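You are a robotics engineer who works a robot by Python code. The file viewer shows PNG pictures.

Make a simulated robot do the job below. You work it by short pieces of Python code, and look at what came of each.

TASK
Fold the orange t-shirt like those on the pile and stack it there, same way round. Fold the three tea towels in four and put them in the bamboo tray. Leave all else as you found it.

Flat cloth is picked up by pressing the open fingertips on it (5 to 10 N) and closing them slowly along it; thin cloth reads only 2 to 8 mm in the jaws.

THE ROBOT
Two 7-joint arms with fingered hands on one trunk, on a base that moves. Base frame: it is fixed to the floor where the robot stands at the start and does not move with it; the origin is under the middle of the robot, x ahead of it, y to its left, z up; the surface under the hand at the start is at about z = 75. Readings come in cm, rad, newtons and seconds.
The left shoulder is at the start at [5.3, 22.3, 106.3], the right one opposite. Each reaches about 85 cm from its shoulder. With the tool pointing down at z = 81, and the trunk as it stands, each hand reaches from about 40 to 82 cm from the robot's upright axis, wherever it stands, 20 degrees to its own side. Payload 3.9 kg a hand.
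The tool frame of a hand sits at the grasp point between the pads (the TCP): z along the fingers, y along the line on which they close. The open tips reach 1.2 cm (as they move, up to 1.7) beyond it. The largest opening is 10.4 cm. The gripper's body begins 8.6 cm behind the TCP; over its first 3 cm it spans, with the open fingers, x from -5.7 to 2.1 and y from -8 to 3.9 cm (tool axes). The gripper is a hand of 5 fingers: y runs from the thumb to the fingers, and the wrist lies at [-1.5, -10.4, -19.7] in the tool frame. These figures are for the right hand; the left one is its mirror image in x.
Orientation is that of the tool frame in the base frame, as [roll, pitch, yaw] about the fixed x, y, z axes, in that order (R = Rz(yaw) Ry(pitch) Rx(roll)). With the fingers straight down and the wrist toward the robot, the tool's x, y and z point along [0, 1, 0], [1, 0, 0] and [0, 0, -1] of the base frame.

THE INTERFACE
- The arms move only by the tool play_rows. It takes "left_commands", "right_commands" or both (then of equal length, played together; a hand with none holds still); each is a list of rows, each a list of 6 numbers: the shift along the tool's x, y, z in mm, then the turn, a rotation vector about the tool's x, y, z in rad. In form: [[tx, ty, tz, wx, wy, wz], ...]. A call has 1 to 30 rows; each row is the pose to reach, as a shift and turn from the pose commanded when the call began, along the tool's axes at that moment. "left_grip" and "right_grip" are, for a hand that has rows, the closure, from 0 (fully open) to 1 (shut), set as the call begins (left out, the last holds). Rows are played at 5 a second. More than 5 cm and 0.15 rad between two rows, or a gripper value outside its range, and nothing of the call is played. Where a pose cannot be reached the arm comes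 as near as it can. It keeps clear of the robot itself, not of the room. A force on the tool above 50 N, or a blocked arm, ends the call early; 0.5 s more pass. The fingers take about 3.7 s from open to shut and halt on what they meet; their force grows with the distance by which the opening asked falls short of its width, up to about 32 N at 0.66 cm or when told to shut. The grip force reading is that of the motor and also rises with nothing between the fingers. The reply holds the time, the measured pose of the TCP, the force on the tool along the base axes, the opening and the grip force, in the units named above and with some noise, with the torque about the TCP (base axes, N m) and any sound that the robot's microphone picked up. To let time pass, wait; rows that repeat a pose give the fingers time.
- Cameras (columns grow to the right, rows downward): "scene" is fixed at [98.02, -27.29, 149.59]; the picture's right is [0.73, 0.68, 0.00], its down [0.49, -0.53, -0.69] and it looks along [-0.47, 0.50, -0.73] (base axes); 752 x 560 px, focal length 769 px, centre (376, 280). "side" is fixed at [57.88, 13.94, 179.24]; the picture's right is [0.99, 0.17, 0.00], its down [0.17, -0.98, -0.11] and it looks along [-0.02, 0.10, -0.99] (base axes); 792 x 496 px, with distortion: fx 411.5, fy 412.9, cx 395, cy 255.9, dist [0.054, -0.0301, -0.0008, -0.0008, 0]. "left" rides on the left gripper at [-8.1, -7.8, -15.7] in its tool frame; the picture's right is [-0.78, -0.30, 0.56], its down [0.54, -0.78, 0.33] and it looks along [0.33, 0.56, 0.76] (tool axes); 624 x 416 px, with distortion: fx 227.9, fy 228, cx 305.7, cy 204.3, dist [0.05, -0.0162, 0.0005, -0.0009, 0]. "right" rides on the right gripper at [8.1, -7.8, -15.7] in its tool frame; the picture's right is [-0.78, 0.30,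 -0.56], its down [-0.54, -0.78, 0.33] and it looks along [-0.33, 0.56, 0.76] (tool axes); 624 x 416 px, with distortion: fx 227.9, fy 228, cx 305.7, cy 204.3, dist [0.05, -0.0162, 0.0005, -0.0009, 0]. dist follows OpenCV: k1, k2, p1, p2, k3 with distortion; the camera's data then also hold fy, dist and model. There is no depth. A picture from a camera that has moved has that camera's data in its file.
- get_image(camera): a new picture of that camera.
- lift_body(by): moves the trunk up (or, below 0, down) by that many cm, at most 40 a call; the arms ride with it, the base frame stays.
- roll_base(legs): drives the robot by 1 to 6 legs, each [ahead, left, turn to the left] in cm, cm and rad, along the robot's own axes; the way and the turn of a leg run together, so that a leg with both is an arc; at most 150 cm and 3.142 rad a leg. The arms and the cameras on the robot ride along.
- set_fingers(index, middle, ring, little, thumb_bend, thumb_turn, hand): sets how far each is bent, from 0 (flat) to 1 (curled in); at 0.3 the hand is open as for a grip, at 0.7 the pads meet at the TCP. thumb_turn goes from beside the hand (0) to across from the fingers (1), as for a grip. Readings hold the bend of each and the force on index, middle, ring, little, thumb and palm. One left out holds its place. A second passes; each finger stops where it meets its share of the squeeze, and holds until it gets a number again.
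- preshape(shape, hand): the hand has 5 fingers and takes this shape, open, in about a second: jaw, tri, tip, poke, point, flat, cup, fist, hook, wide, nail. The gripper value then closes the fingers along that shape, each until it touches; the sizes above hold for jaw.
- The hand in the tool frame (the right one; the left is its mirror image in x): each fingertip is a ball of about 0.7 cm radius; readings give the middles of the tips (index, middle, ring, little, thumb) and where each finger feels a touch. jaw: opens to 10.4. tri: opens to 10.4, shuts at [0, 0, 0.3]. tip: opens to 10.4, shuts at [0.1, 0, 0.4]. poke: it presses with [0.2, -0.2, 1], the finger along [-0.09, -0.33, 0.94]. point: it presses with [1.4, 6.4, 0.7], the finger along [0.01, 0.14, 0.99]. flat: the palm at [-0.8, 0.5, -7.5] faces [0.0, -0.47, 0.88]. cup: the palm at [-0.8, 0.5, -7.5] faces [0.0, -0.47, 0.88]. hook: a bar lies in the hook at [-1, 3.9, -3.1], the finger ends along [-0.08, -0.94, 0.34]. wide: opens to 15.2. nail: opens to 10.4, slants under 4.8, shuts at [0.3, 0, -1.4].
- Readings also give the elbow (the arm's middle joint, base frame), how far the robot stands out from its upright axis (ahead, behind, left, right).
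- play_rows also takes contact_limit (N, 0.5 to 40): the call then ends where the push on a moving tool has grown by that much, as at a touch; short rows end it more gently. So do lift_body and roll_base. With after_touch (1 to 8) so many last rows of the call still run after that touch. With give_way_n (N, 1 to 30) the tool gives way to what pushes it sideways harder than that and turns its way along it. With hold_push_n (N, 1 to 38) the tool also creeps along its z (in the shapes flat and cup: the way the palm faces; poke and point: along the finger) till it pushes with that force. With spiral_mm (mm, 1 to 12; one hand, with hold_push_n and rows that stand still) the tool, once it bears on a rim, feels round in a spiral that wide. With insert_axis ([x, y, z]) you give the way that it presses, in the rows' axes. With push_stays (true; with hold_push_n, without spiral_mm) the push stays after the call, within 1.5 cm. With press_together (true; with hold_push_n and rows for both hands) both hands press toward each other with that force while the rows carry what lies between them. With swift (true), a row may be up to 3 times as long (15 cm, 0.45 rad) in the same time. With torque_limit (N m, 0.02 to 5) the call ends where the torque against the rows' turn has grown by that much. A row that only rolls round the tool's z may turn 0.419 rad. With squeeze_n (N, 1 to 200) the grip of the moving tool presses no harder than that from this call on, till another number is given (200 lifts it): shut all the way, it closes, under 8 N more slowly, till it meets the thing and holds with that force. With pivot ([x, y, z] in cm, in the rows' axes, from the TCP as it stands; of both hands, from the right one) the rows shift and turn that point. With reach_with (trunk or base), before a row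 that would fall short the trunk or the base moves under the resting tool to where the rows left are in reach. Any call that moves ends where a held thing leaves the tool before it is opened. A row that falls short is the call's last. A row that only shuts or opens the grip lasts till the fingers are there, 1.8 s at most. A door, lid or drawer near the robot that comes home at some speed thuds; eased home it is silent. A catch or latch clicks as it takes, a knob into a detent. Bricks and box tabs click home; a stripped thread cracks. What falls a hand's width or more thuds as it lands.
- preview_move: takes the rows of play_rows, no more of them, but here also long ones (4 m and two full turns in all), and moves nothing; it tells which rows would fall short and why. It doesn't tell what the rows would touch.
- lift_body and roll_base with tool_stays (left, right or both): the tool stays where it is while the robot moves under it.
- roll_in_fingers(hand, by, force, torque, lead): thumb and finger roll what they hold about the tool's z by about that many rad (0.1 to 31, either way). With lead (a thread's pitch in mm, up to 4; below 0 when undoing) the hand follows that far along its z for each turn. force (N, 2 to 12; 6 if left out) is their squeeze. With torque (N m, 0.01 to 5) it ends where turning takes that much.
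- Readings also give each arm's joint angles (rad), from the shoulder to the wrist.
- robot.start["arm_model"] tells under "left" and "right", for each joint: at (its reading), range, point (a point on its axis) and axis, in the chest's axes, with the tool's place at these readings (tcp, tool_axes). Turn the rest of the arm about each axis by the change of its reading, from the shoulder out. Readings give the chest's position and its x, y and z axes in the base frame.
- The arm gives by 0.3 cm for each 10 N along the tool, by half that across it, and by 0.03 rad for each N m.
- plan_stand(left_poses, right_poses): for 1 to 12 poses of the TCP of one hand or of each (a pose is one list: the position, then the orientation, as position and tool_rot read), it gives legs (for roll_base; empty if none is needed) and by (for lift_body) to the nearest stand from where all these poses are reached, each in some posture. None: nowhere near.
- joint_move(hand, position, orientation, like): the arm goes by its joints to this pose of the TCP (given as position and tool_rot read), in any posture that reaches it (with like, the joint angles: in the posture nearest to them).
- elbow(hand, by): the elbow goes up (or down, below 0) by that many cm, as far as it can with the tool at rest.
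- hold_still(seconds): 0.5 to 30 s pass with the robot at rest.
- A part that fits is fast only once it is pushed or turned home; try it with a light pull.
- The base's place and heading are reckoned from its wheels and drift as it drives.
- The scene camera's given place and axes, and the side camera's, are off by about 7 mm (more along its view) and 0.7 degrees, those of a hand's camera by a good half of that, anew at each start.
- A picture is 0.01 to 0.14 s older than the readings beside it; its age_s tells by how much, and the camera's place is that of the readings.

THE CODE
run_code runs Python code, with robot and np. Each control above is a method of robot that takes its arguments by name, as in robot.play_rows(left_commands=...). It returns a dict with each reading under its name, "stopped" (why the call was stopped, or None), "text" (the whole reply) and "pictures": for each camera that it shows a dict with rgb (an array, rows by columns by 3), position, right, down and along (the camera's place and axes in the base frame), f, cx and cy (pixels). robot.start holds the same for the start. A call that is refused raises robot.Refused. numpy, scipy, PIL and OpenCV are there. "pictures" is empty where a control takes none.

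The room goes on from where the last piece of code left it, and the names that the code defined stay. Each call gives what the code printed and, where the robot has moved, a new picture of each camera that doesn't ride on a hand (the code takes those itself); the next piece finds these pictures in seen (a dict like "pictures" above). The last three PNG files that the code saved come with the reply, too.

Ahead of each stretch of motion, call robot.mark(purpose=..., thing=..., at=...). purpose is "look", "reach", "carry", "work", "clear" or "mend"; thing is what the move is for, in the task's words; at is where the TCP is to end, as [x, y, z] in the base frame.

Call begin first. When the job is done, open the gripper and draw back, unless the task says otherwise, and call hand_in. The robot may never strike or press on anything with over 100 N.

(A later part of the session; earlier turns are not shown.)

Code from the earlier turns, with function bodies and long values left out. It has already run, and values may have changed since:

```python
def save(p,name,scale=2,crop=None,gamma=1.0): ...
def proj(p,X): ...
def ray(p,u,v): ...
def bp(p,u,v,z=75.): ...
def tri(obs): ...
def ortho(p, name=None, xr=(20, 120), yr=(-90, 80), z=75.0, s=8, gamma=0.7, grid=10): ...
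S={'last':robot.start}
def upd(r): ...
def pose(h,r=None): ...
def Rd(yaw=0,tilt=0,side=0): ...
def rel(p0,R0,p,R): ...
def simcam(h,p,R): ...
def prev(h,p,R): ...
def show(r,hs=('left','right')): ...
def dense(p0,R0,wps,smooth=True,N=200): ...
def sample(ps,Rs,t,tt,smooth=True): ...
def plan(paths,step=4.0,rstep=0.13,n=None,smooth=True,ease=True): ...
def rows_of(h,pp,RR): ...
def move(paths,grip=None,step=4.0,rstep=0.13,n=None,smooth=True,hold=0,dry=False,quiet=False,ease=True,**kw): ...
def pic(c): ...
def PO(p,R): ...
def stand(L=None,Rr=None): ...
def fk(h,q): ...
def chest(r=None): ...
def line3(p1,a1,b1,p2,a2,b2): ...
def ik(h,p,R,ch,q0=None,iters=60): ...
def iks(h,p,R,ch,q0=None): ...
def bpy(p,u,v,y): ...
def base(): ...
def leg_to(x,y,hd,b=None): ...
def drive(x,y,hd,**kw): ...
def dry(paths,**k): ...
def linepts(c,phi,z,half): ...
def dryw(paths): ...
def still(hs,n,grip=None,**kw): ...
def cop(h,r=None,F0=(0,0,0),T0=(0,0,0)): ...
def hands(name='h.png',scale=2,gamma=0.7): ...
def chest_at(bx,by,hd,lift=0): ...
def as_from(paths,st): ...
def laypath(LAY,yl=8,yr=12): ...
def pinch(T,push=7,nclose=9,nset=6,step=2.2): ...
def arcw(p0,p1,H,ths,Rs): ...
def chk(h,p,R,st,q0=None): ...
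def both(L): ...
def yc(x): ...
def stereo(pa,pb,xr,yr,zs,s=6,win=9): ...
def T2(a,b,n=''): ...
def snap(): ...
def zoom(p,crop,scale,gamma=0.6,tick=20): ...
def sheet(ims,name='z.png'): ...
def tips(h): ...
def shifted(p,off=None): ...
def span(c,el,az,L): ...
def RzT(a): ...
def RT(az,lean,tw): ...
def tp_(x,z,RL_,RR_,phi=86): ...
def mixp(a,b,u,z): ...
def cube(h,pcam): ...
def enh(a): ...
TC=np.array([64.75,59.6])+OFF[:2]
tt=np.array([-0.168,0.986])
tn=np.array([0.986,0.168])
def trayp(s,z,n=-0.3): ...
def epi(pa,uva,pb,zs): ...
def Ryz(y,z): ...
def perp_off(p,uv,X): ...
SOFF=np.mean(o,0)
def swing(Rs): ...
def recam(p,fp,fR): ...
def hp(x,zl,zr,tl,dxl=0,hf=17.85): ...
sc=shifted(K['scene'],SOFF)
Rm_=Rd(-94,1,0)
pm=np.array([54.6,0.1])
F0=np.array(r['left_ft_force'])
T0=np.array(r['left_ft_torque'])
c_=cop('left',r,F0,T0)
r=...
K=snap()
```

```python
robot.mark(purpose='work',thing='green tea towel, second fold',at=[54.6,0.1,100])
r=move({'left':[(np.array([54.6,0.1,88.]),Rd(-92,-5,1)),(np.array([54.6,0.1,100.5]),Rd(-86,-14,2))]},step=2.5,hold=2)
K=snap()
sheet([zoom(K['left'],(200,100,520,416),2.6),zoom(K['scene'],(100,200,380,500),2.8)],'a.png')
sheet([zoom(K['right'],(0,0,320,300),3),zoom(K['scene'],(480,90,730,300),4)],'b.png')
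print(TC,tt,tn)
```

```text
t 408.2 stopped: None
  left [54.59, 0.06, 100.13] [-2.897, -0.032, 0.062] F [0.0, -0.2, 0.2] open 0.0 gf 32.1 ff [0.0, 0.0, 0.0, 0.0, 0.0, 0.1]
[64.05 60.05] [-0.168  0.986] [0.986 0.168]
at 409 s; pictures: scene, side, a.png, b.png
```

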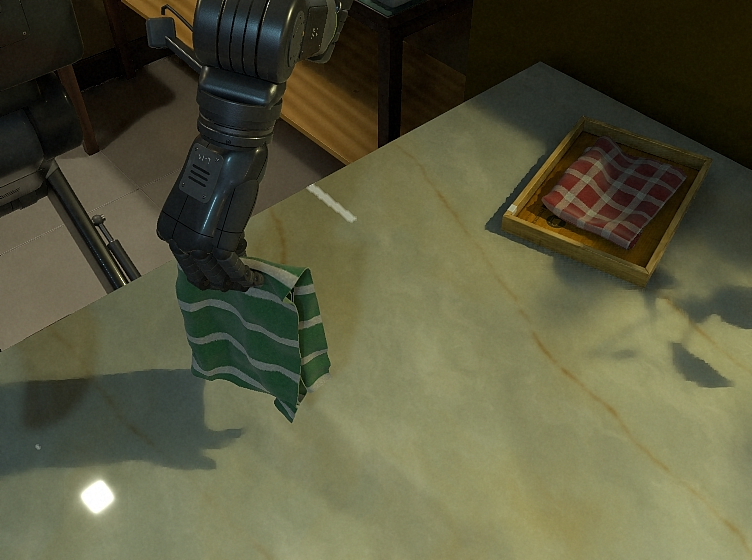

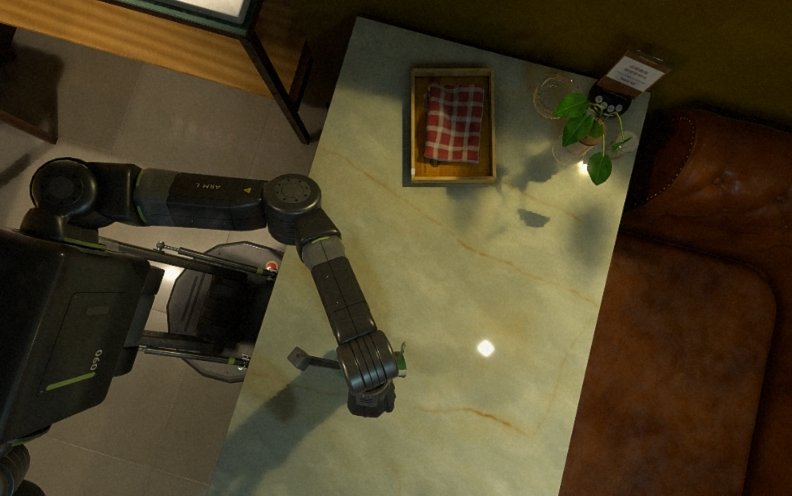

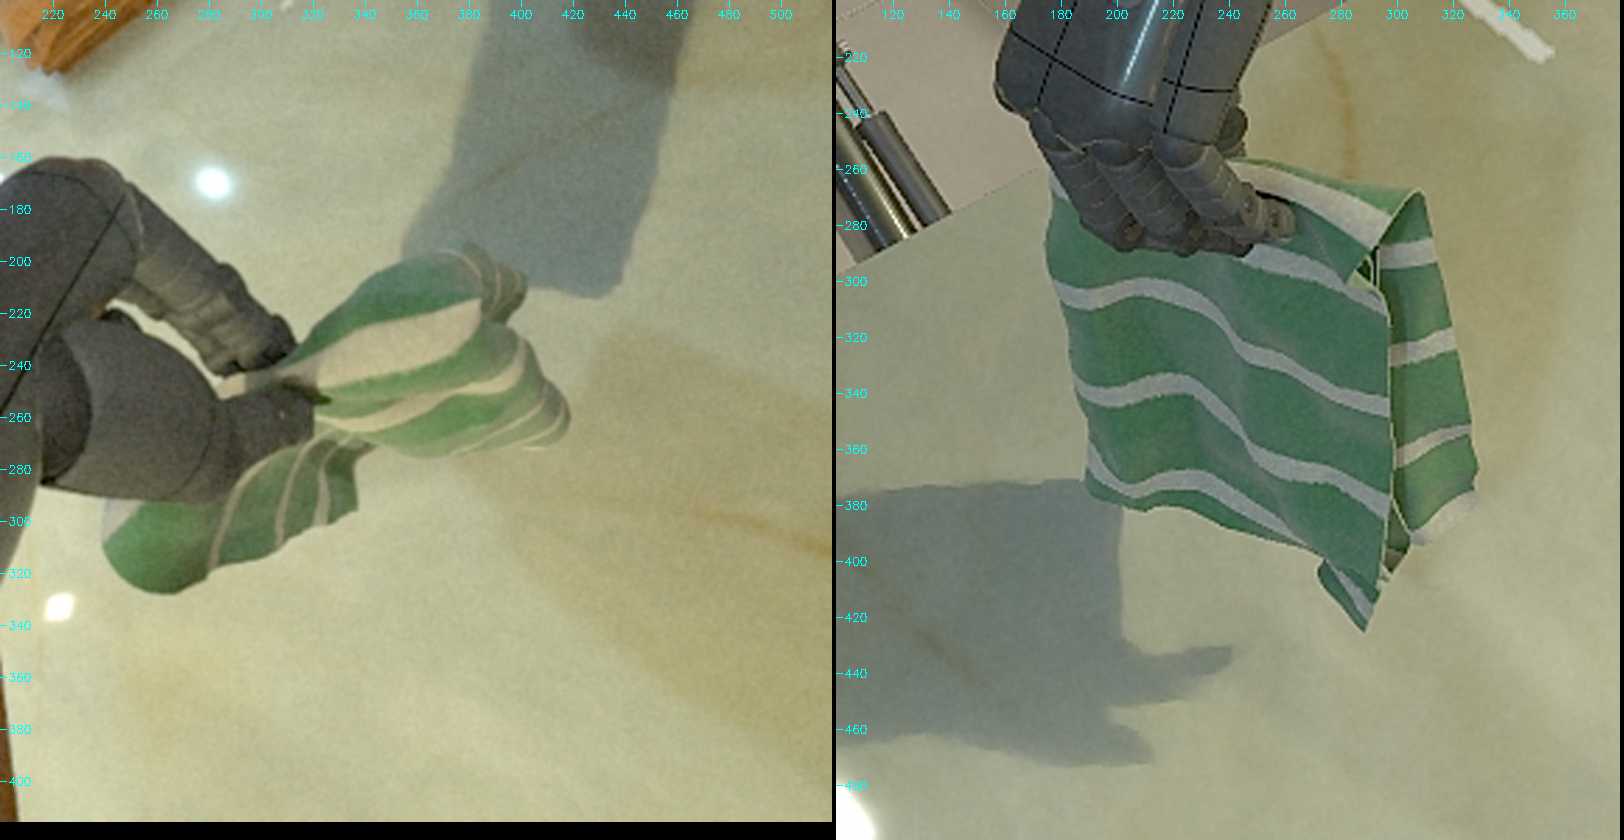

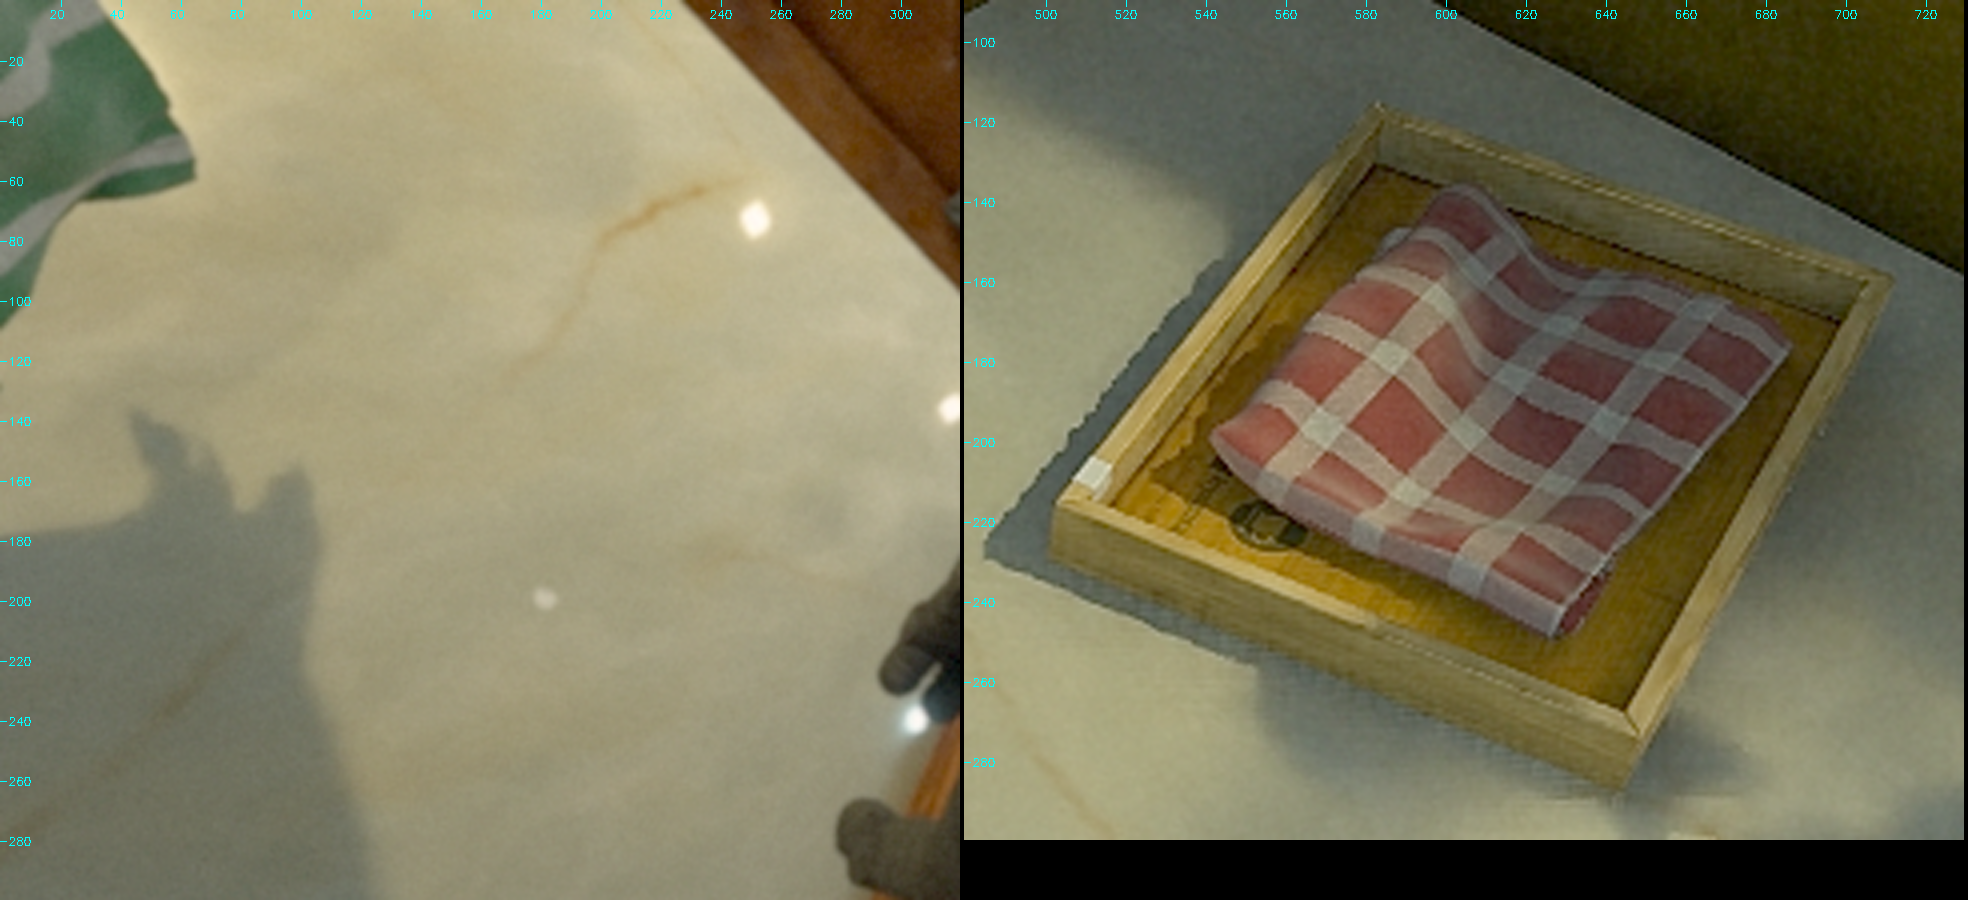

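```python
robot.mark(purpose='carry',thing='green tea towel to the bamboo tray',at=list(trayp(-7.8,80).round(1)))
drive(10,26,-5)
K=snap()
print(pose('left'),cube('left',K['left']),cube('right',K['right']))
for h in ('left','right'): print(h,proj(K['side'],cube(h,K[h])))
sheet([zoom(K['side'],(300,40,560,400),2.6),zoom(K['scene'],(380,60,740,360),2.8)],'a.png')
```

```text
t 411.6 stopped: None
  left [64.41, 26.54, 100.1] [-2.897, -0.032, 0.067] F [0.1, -0.6, 0.6] open 0.0 gf 31.9 ff [0.0, 0.0, 0.1, 0.0, 0.1, 0.0]
  right [58.99, -3.62, 97.06] [-3.136, 0.0, 1.58] F [-0.3, -0.4, -0.4] open 3.1 gf 0.0 ff [0.0, 0.0, 0.0, 0.0, 0.1, 0.1]
  base [9.64, 26.35, -0.084] chest [8.99, 26.37, 114.01]
(array([ 64.41,  26.54, 100.1 ]), Rotation.from_matrix(array([[ 0.99724553,  0.07268764,  0.01475995],
                            [ 0.06691561, -0.96754045,  0.24369607],
                            [ 0.03199454, -0.24203715, -0.96973933]]))) [ 54.95595  30.2571  118.3636 ] [ 50.42095   4.95545 113.85765]
left [394.1791941 188.9059621]
right [337.94295672 348.93232725]
at 412 s; pictures: scene, side, a.png
```

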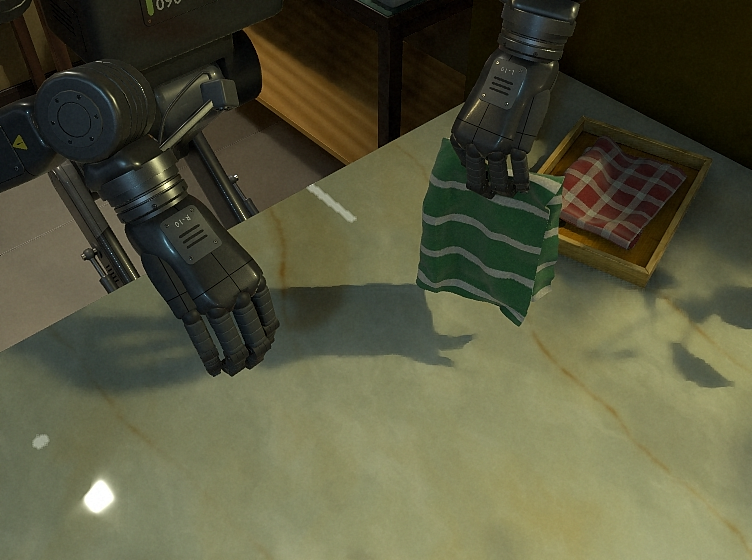

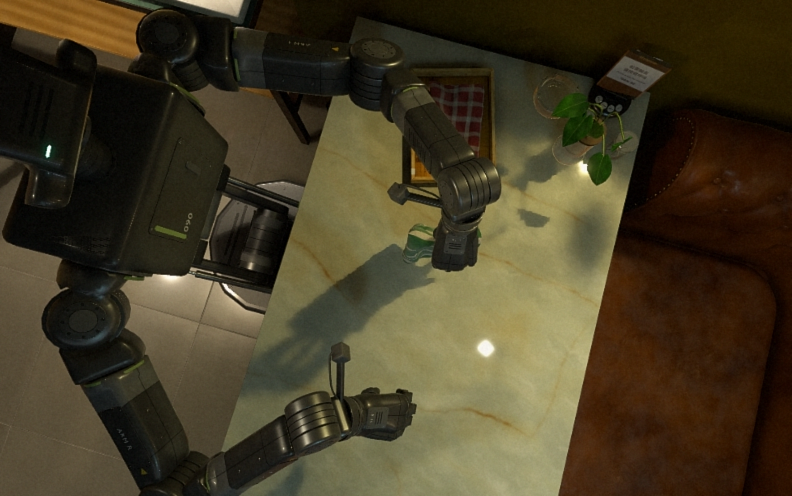

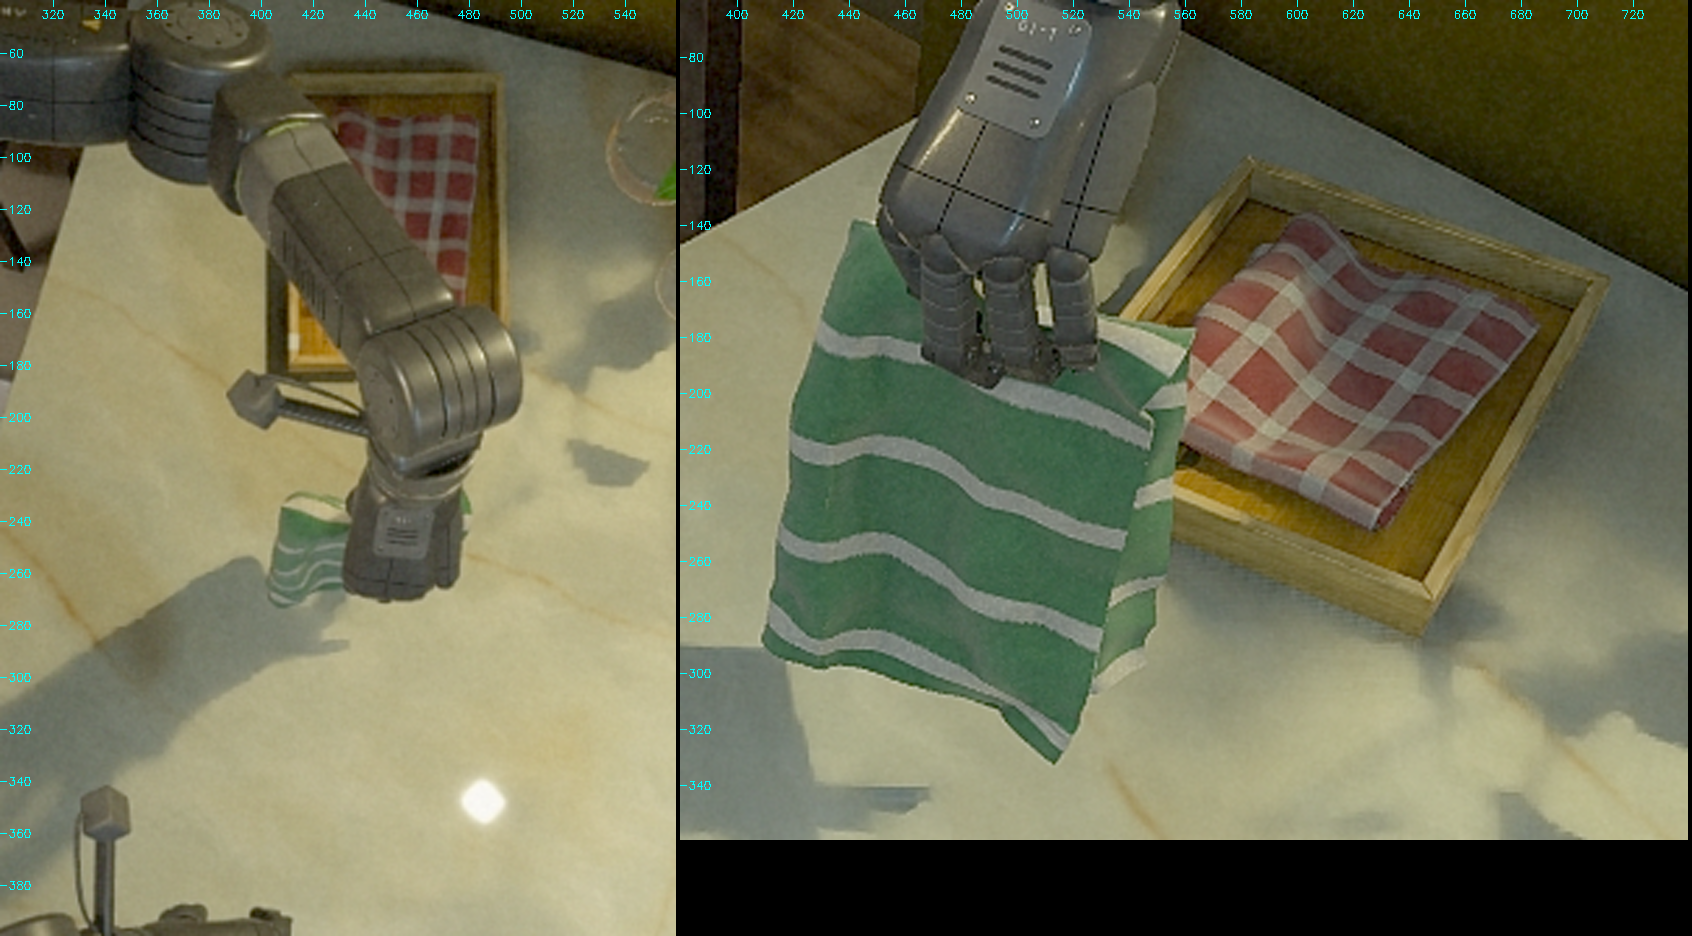

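```python
for h,uv in (('left',(398,193)),('right',(340.5,351.5))):
    c=cube(h,K[h]); print(h,(c-bp(K['side'],*uv,c[2])+[0.19,0,0]).round(2))
sc=K['scene']
# red towel extent and bulge height
for uv in [(428,84),(483,85),(478,163),(425,160)]:
    X=bp(K['side'],*uv,76.5)[:2]-[64.75,59.6]; print(uv,'s',(X@tt).round(1),'n',(X@tn).round(1))
T2((K['scene'],604,136),(K['side'],432,84),'bulge')
T2((K['scene'],686,177),(K['side'],483,85),'far corner')
p,R=pose('left'); 
sheet([zoom(K['left'],(200,150,480,380),4),zoom(K['right'],(0,0,260,200),3)],'a.png')
```

```text
left [-0.48  0.53  0.  ]
right [-0.27  0.32  0.  ]
(428, 84) s 11.8 n -5.9
(483, 85) s 11.5 n 8.4
(478, 163) s -9.2 n 6.8
(425, 160) s -8.4 n -6.8
bulge [57.7 69.1 78.3] [array([ 2.5, -0.4]), array([-1.3,  0.9])]
far corner [70.8 72.6 75.4] [array([ 3.6, -0.6]), array([-1.8,  1.1])]
at 412 s; pictures: a.png
```

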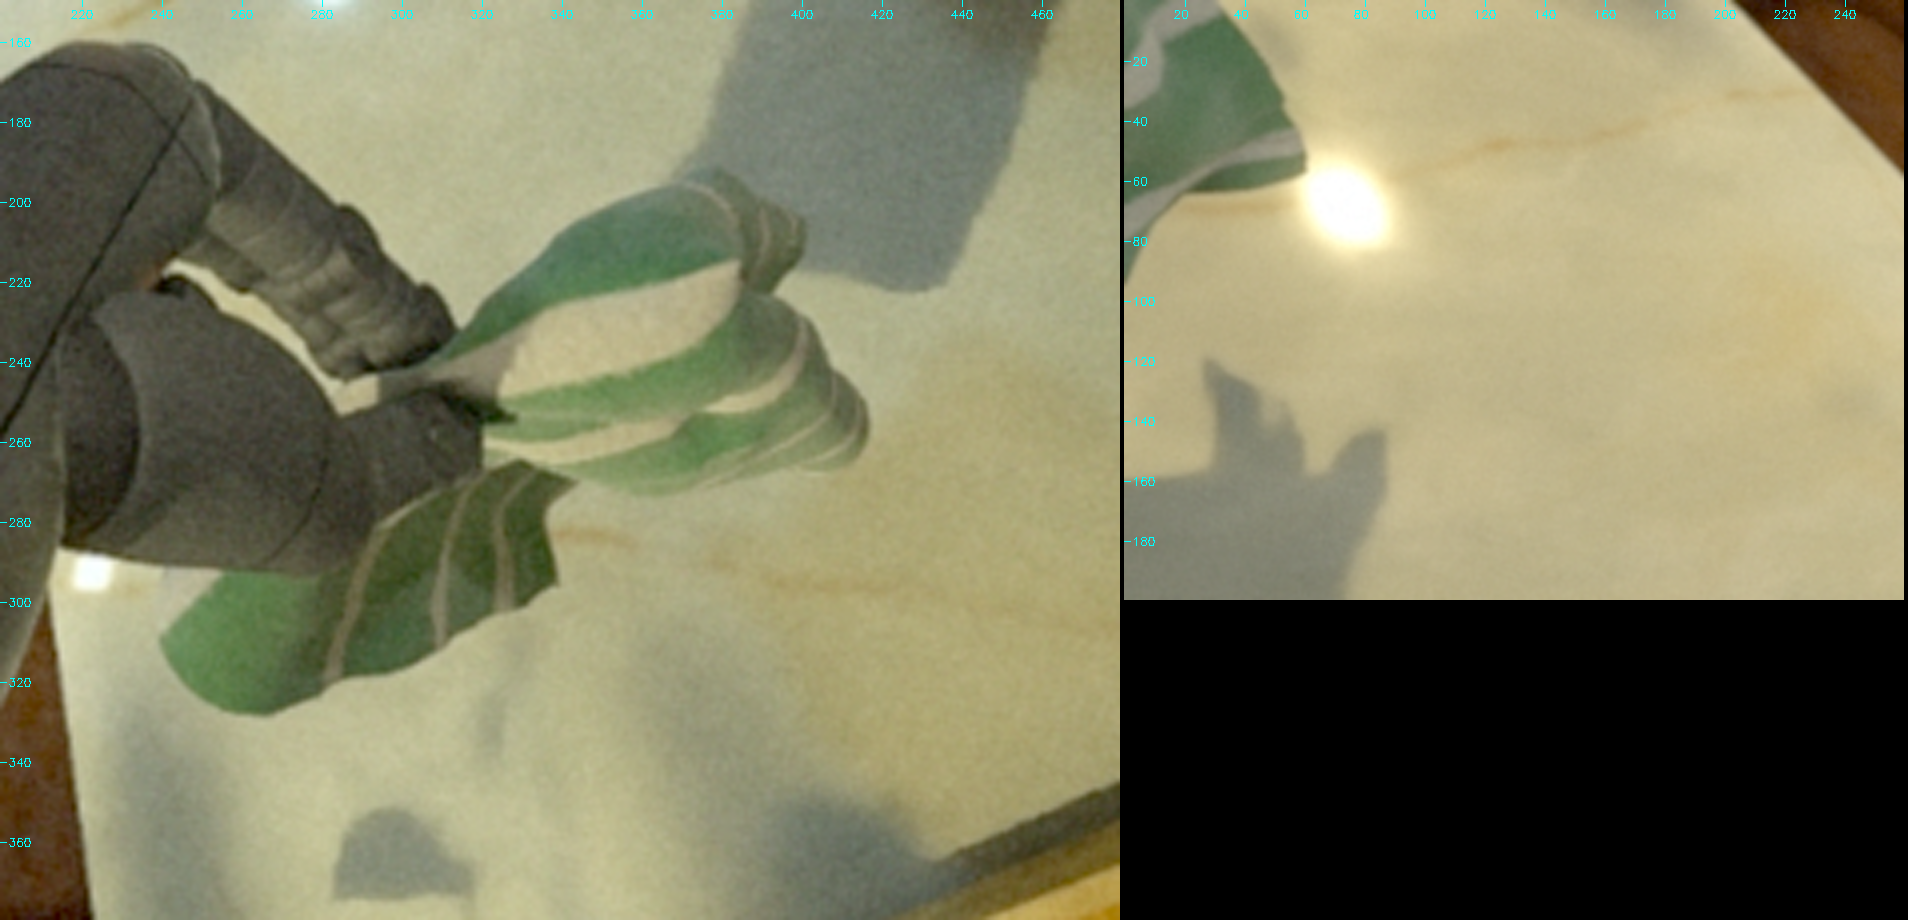

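```python
TC=np.array([64.75-0.45,59.6+0.5])
T2((shifted(K['scene'],SOFF),513,333),(K['right'],61,57),'low corner')
RT_=lambda tl:Rd(-80.3,tl,1)
P={'left':[(trayp(-8,101,0),Rd(-82,-20,2)),(trayp(11.3,99.5,0),RT_(-25))]}
d=dry(P,step=3.2); print(d)
if 'every' in d:
    move(P,step=3.2,hold=2)
    K=snap()
    sheet([zoom(K['left'],(180,120,520,416),2.7),zoom(K['scene'],(480,0,750,300),3.2)],'a.png')
```

```text
low corner [70.8 25.9 81.4] [array([ 3.3, -4.6]), array([5.7, 6.2])]
[17] every row is in reach
t 417.3 stopped: None
  left [62.39, 71.28, 99.42] [-2.709, -0.016, 0.165] F [-0.4, -0.3, 1.0] open 0.0 gf 32.0 ff [0.0, 0.0, 0.1, 0.0, 0.0, 0.0]
at 418 s; pictures: scene, side, a.png
```

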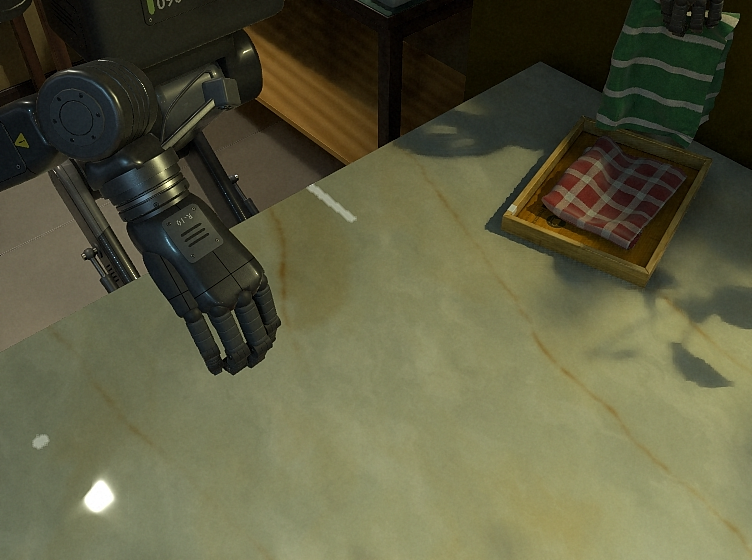

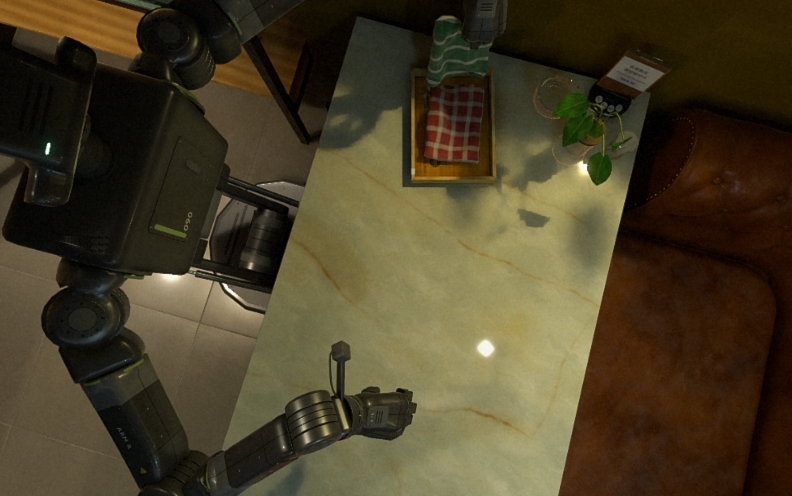

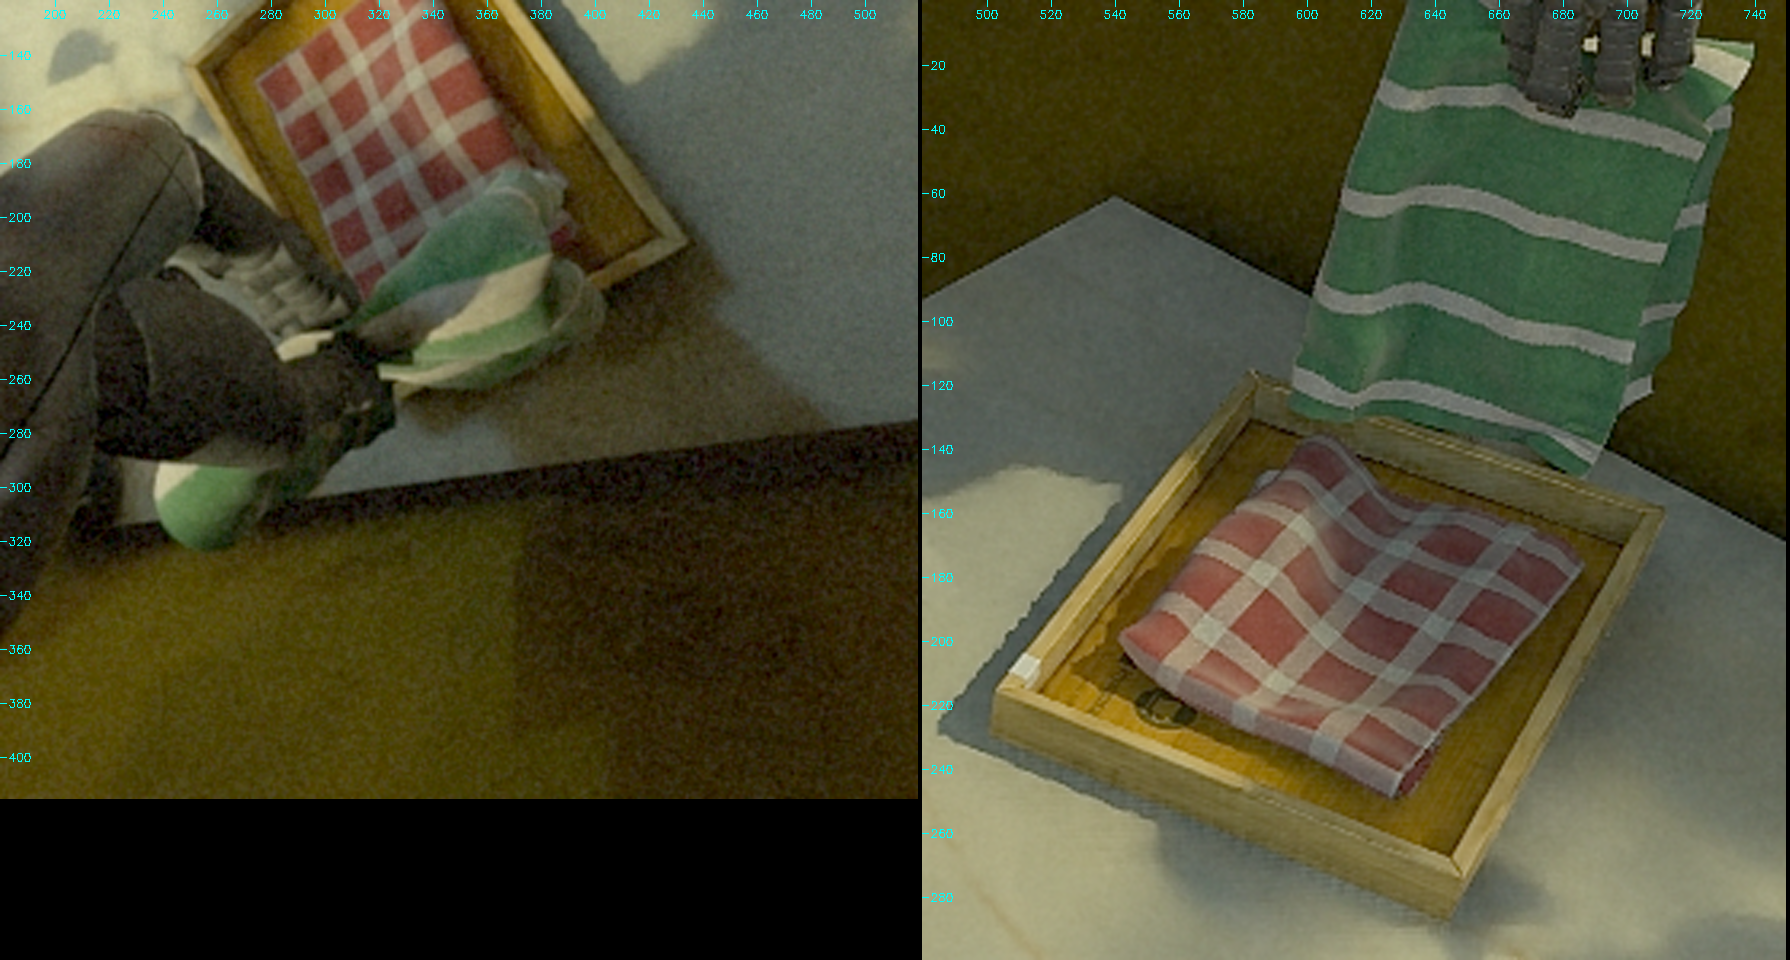

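```python
for a,b in [((594,128),(427,84)),((688,149),(487,76))]:
    X=T2((K['scene'],*a),(K['side'],*b)); Y=X[:2]-[64.75,59.6]; print('s',(Y@tt).round(1),'n',(Y@tn).round(1))
n_=0.1
P={'left':[(trayp(10.7,94.9,n_),RT_(-25)),(trayp(5.5,89.6,n_),RT_(-23)),(trayp(-1.8,83.8,n_),RT_(-20)),(trayp(-8.0,80.0,n_),RT_(-17))]}
d=dry(P,step=2.3); print(d)
if 'every' in d:
    r=move(P,step=2.3)
    K=snap()
    sheet([zoom(K['left'],(180,120,520,416),2.7),zoom(K['scene'],(480,60,750,300),3.6)],'a.png')
```

```text
[56.3 68.1 79.8] [array([ 3.3, -0.5]), array([-1.7,  1.1])]
s 9.7 n -6.9
 [70.3 71.4 81.2] [array([ 6.7, -1.4]), array([-3.5,  2.2])]
s 10.7 n 7.5
[16] every row is in reach
t 422.1 stopped: None
  left [65.65, 52.26, 79.94] [-2.845, -0.015, 0.159] F [0.1, 0.1, 0.8] open 0.0 gf 32.0 ff [0.0, 0.0, 0.1, 0.0, 0.1, 0.0]
at 422 s; pictures: scene, side, a.png
```

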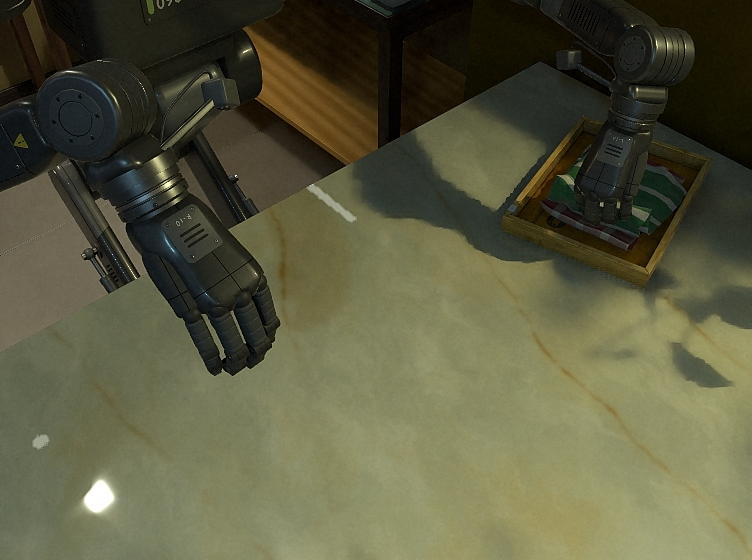

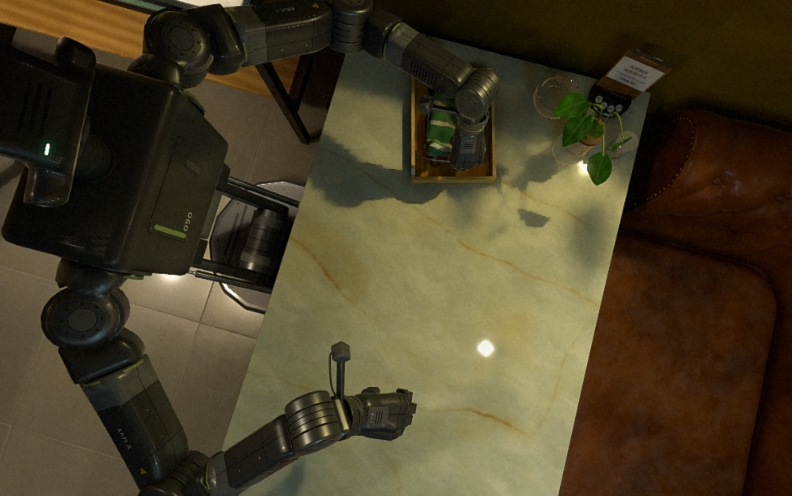

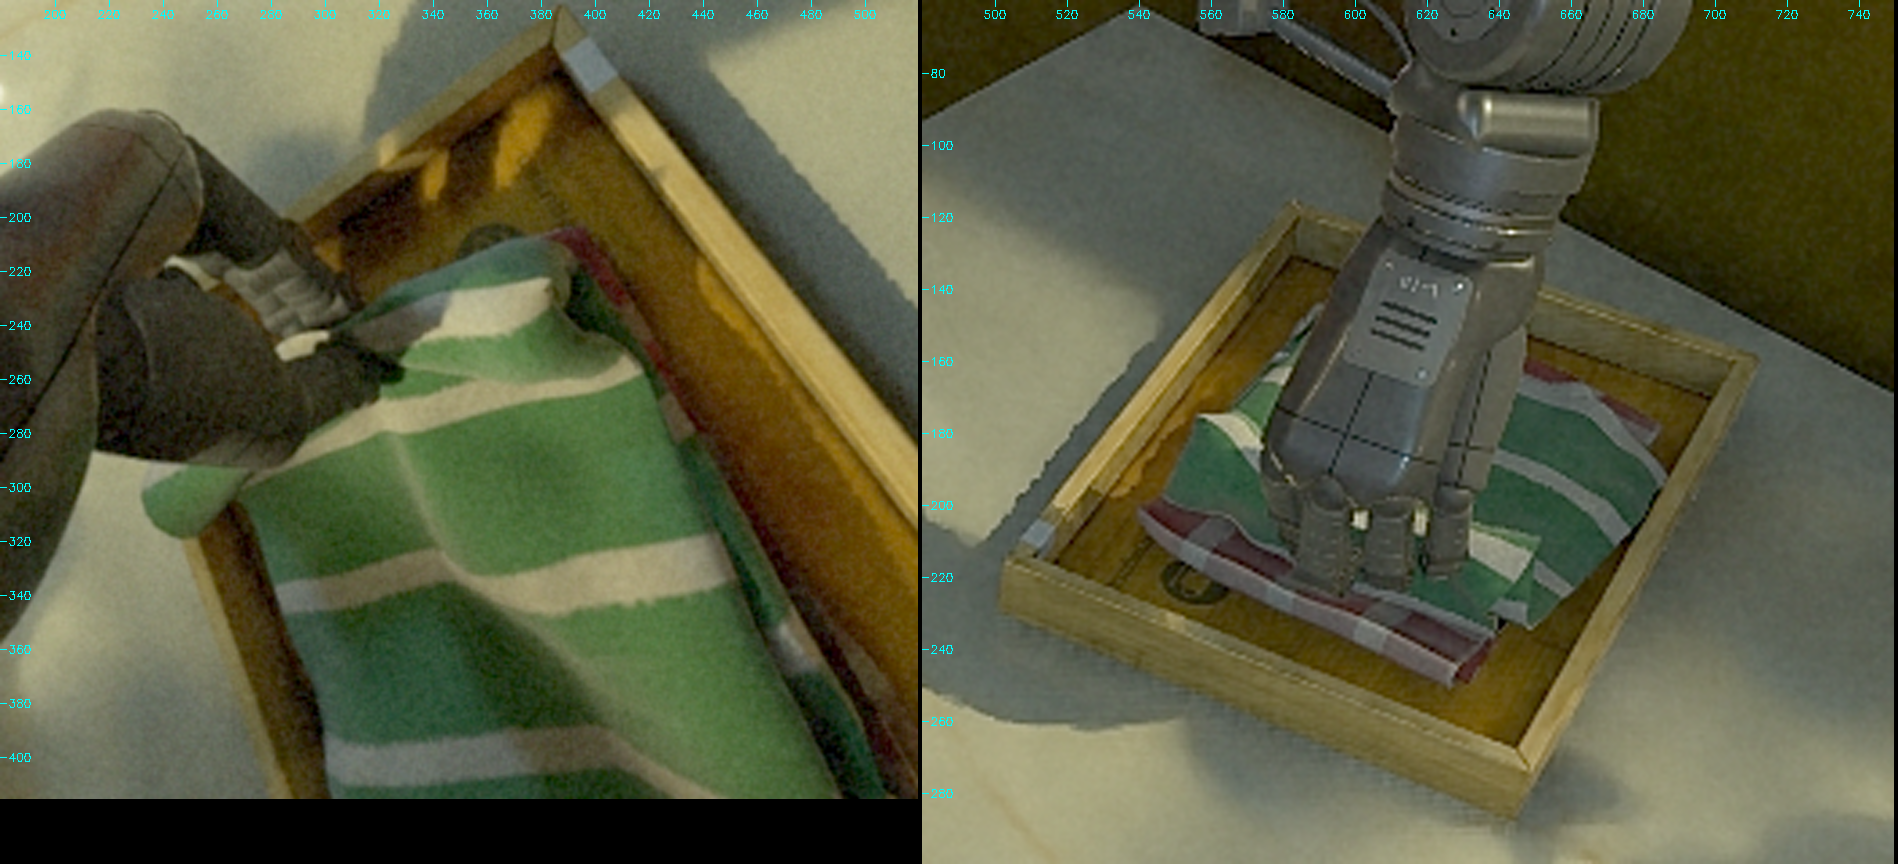

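```python
robot.mark(purpose='clear',thing='green tea towel',at=list(trayp(-22,96).round(1)))
still(['left'],6,grip=0.74)
P={'left':[(trayp(-10.2,81.0,n_),RT_(-17)),(trayp(-12.6,84,n_),RT_(-15)),(trayp(-24,96,-8),Rd(-55,-5,0))]}
d=dry(P,step=3); print(d)
r=move(P,step=3)
K=snap()
sheet([zoom(K['side'],(390,50,520,200),6),zoom(K['scene'],(480,90,730,300),4.3)],'a.png')
```

```text
t 424.4 stopped: None
  left [65.66, 52.27, 79.93] [-2.845, -0.015, 0.161] F [0.1, -0.2, 0.7] open 2.72 gf 0.0 ff [0.0, 0.0, 0.1, 0.1, 0.0, 0.0]
[10] every row is in reach
t 426.9 stopped: None
  left [60.45, 35.04, 96.02] [-3.054, -0.007, 0.61] F [0.5, -0.5, 0.0] open 2.72 gf 0.0 ff [0.0, 0.0, 0.1, 0.0, 0.1, 0.1]
at 427 s; pictures: scene, side, a.png
```

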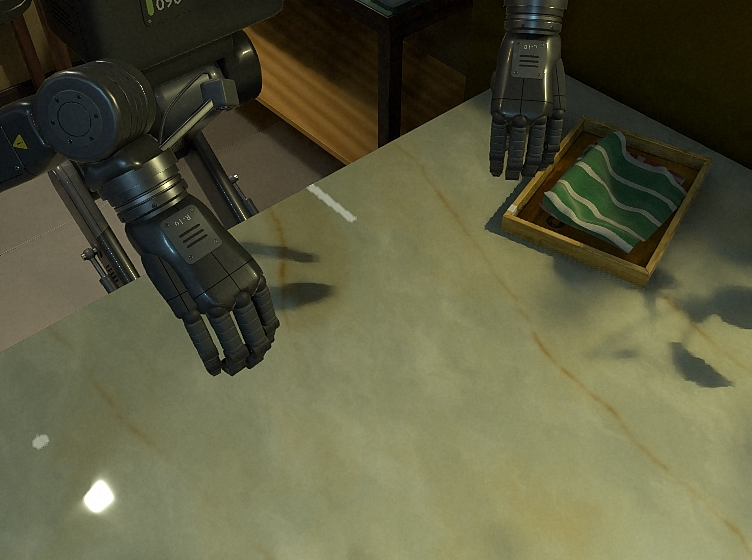

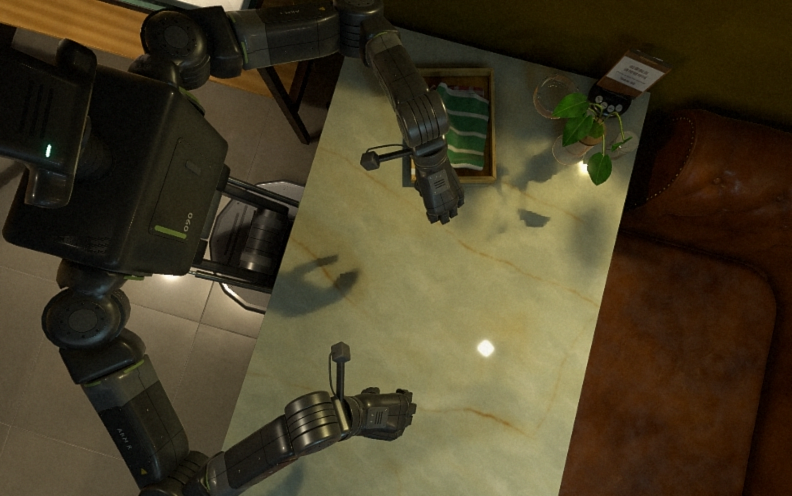

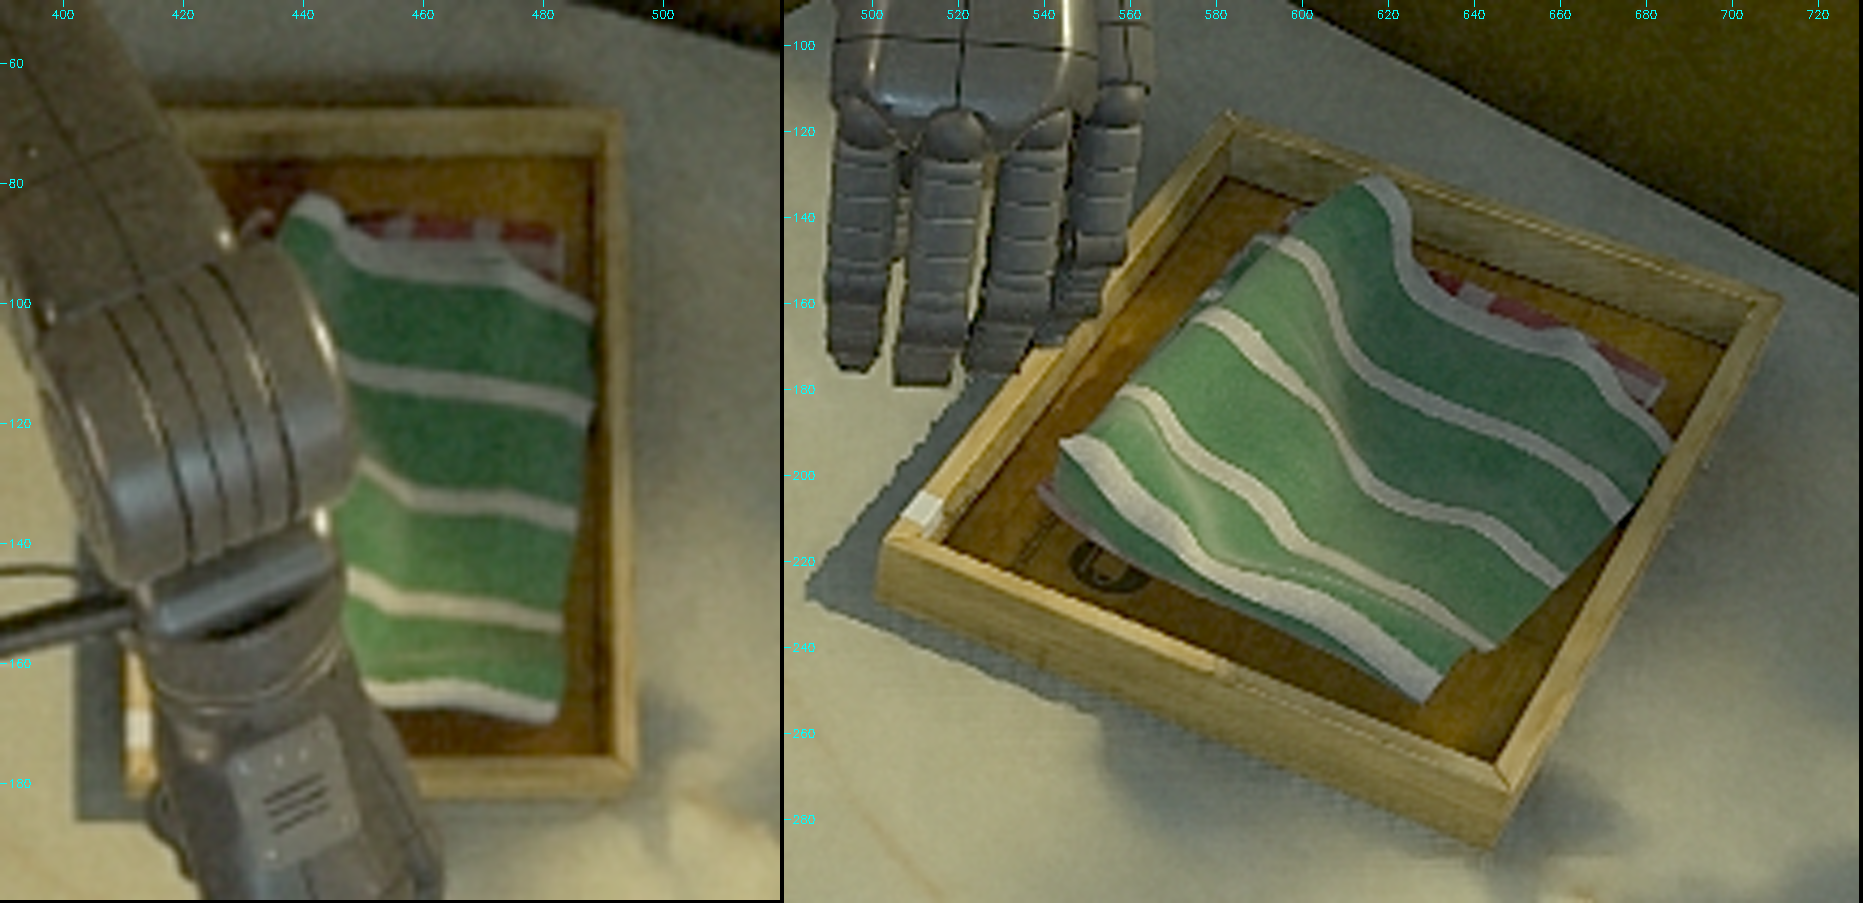

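```python
robot.mark(purpose='reach',thing='blue tea towel',at=[39,-78,90])
drive(-7,-52,-5)
K=snap()
save(K['right']['rgb'],'a.png',2.5,gamma=0.7); save(K['left']['rgb'],'b.png',2.5,gamma=0.7)
sheet([ortho(K['right'],None,(14,50),(-92,-52),75.5,22,grid=4),ortho(K['left'],None,(14,50),(-92,-52),75.5,22,grid=4)],'c.png')
```

```text
t 431.5 stopped: None
  left [43.5, -43.37, 95.93] [-3.054, -0.005, 0.603] F [0.5, -0.5, 0.5] open 2.72 gf 0.0 ff [0.1, 0.1, 0.0, 0.1, 0.0, 0.0]
  right [41.86, -81.96, 97.08] [-3.136, 0.002, 1.576] F [-0.1, 0.0, -0.5] open 3.1 gf 0.1 ff [0.0, 0.1, 0.1, 0.0, 0.0, 0.0]
  base [-7.14, -51.7, -0.088] chest [-8.04, -51.73, 113.97]
at 432 s; pictures: scene, side, a.png, b.png, c.png
```

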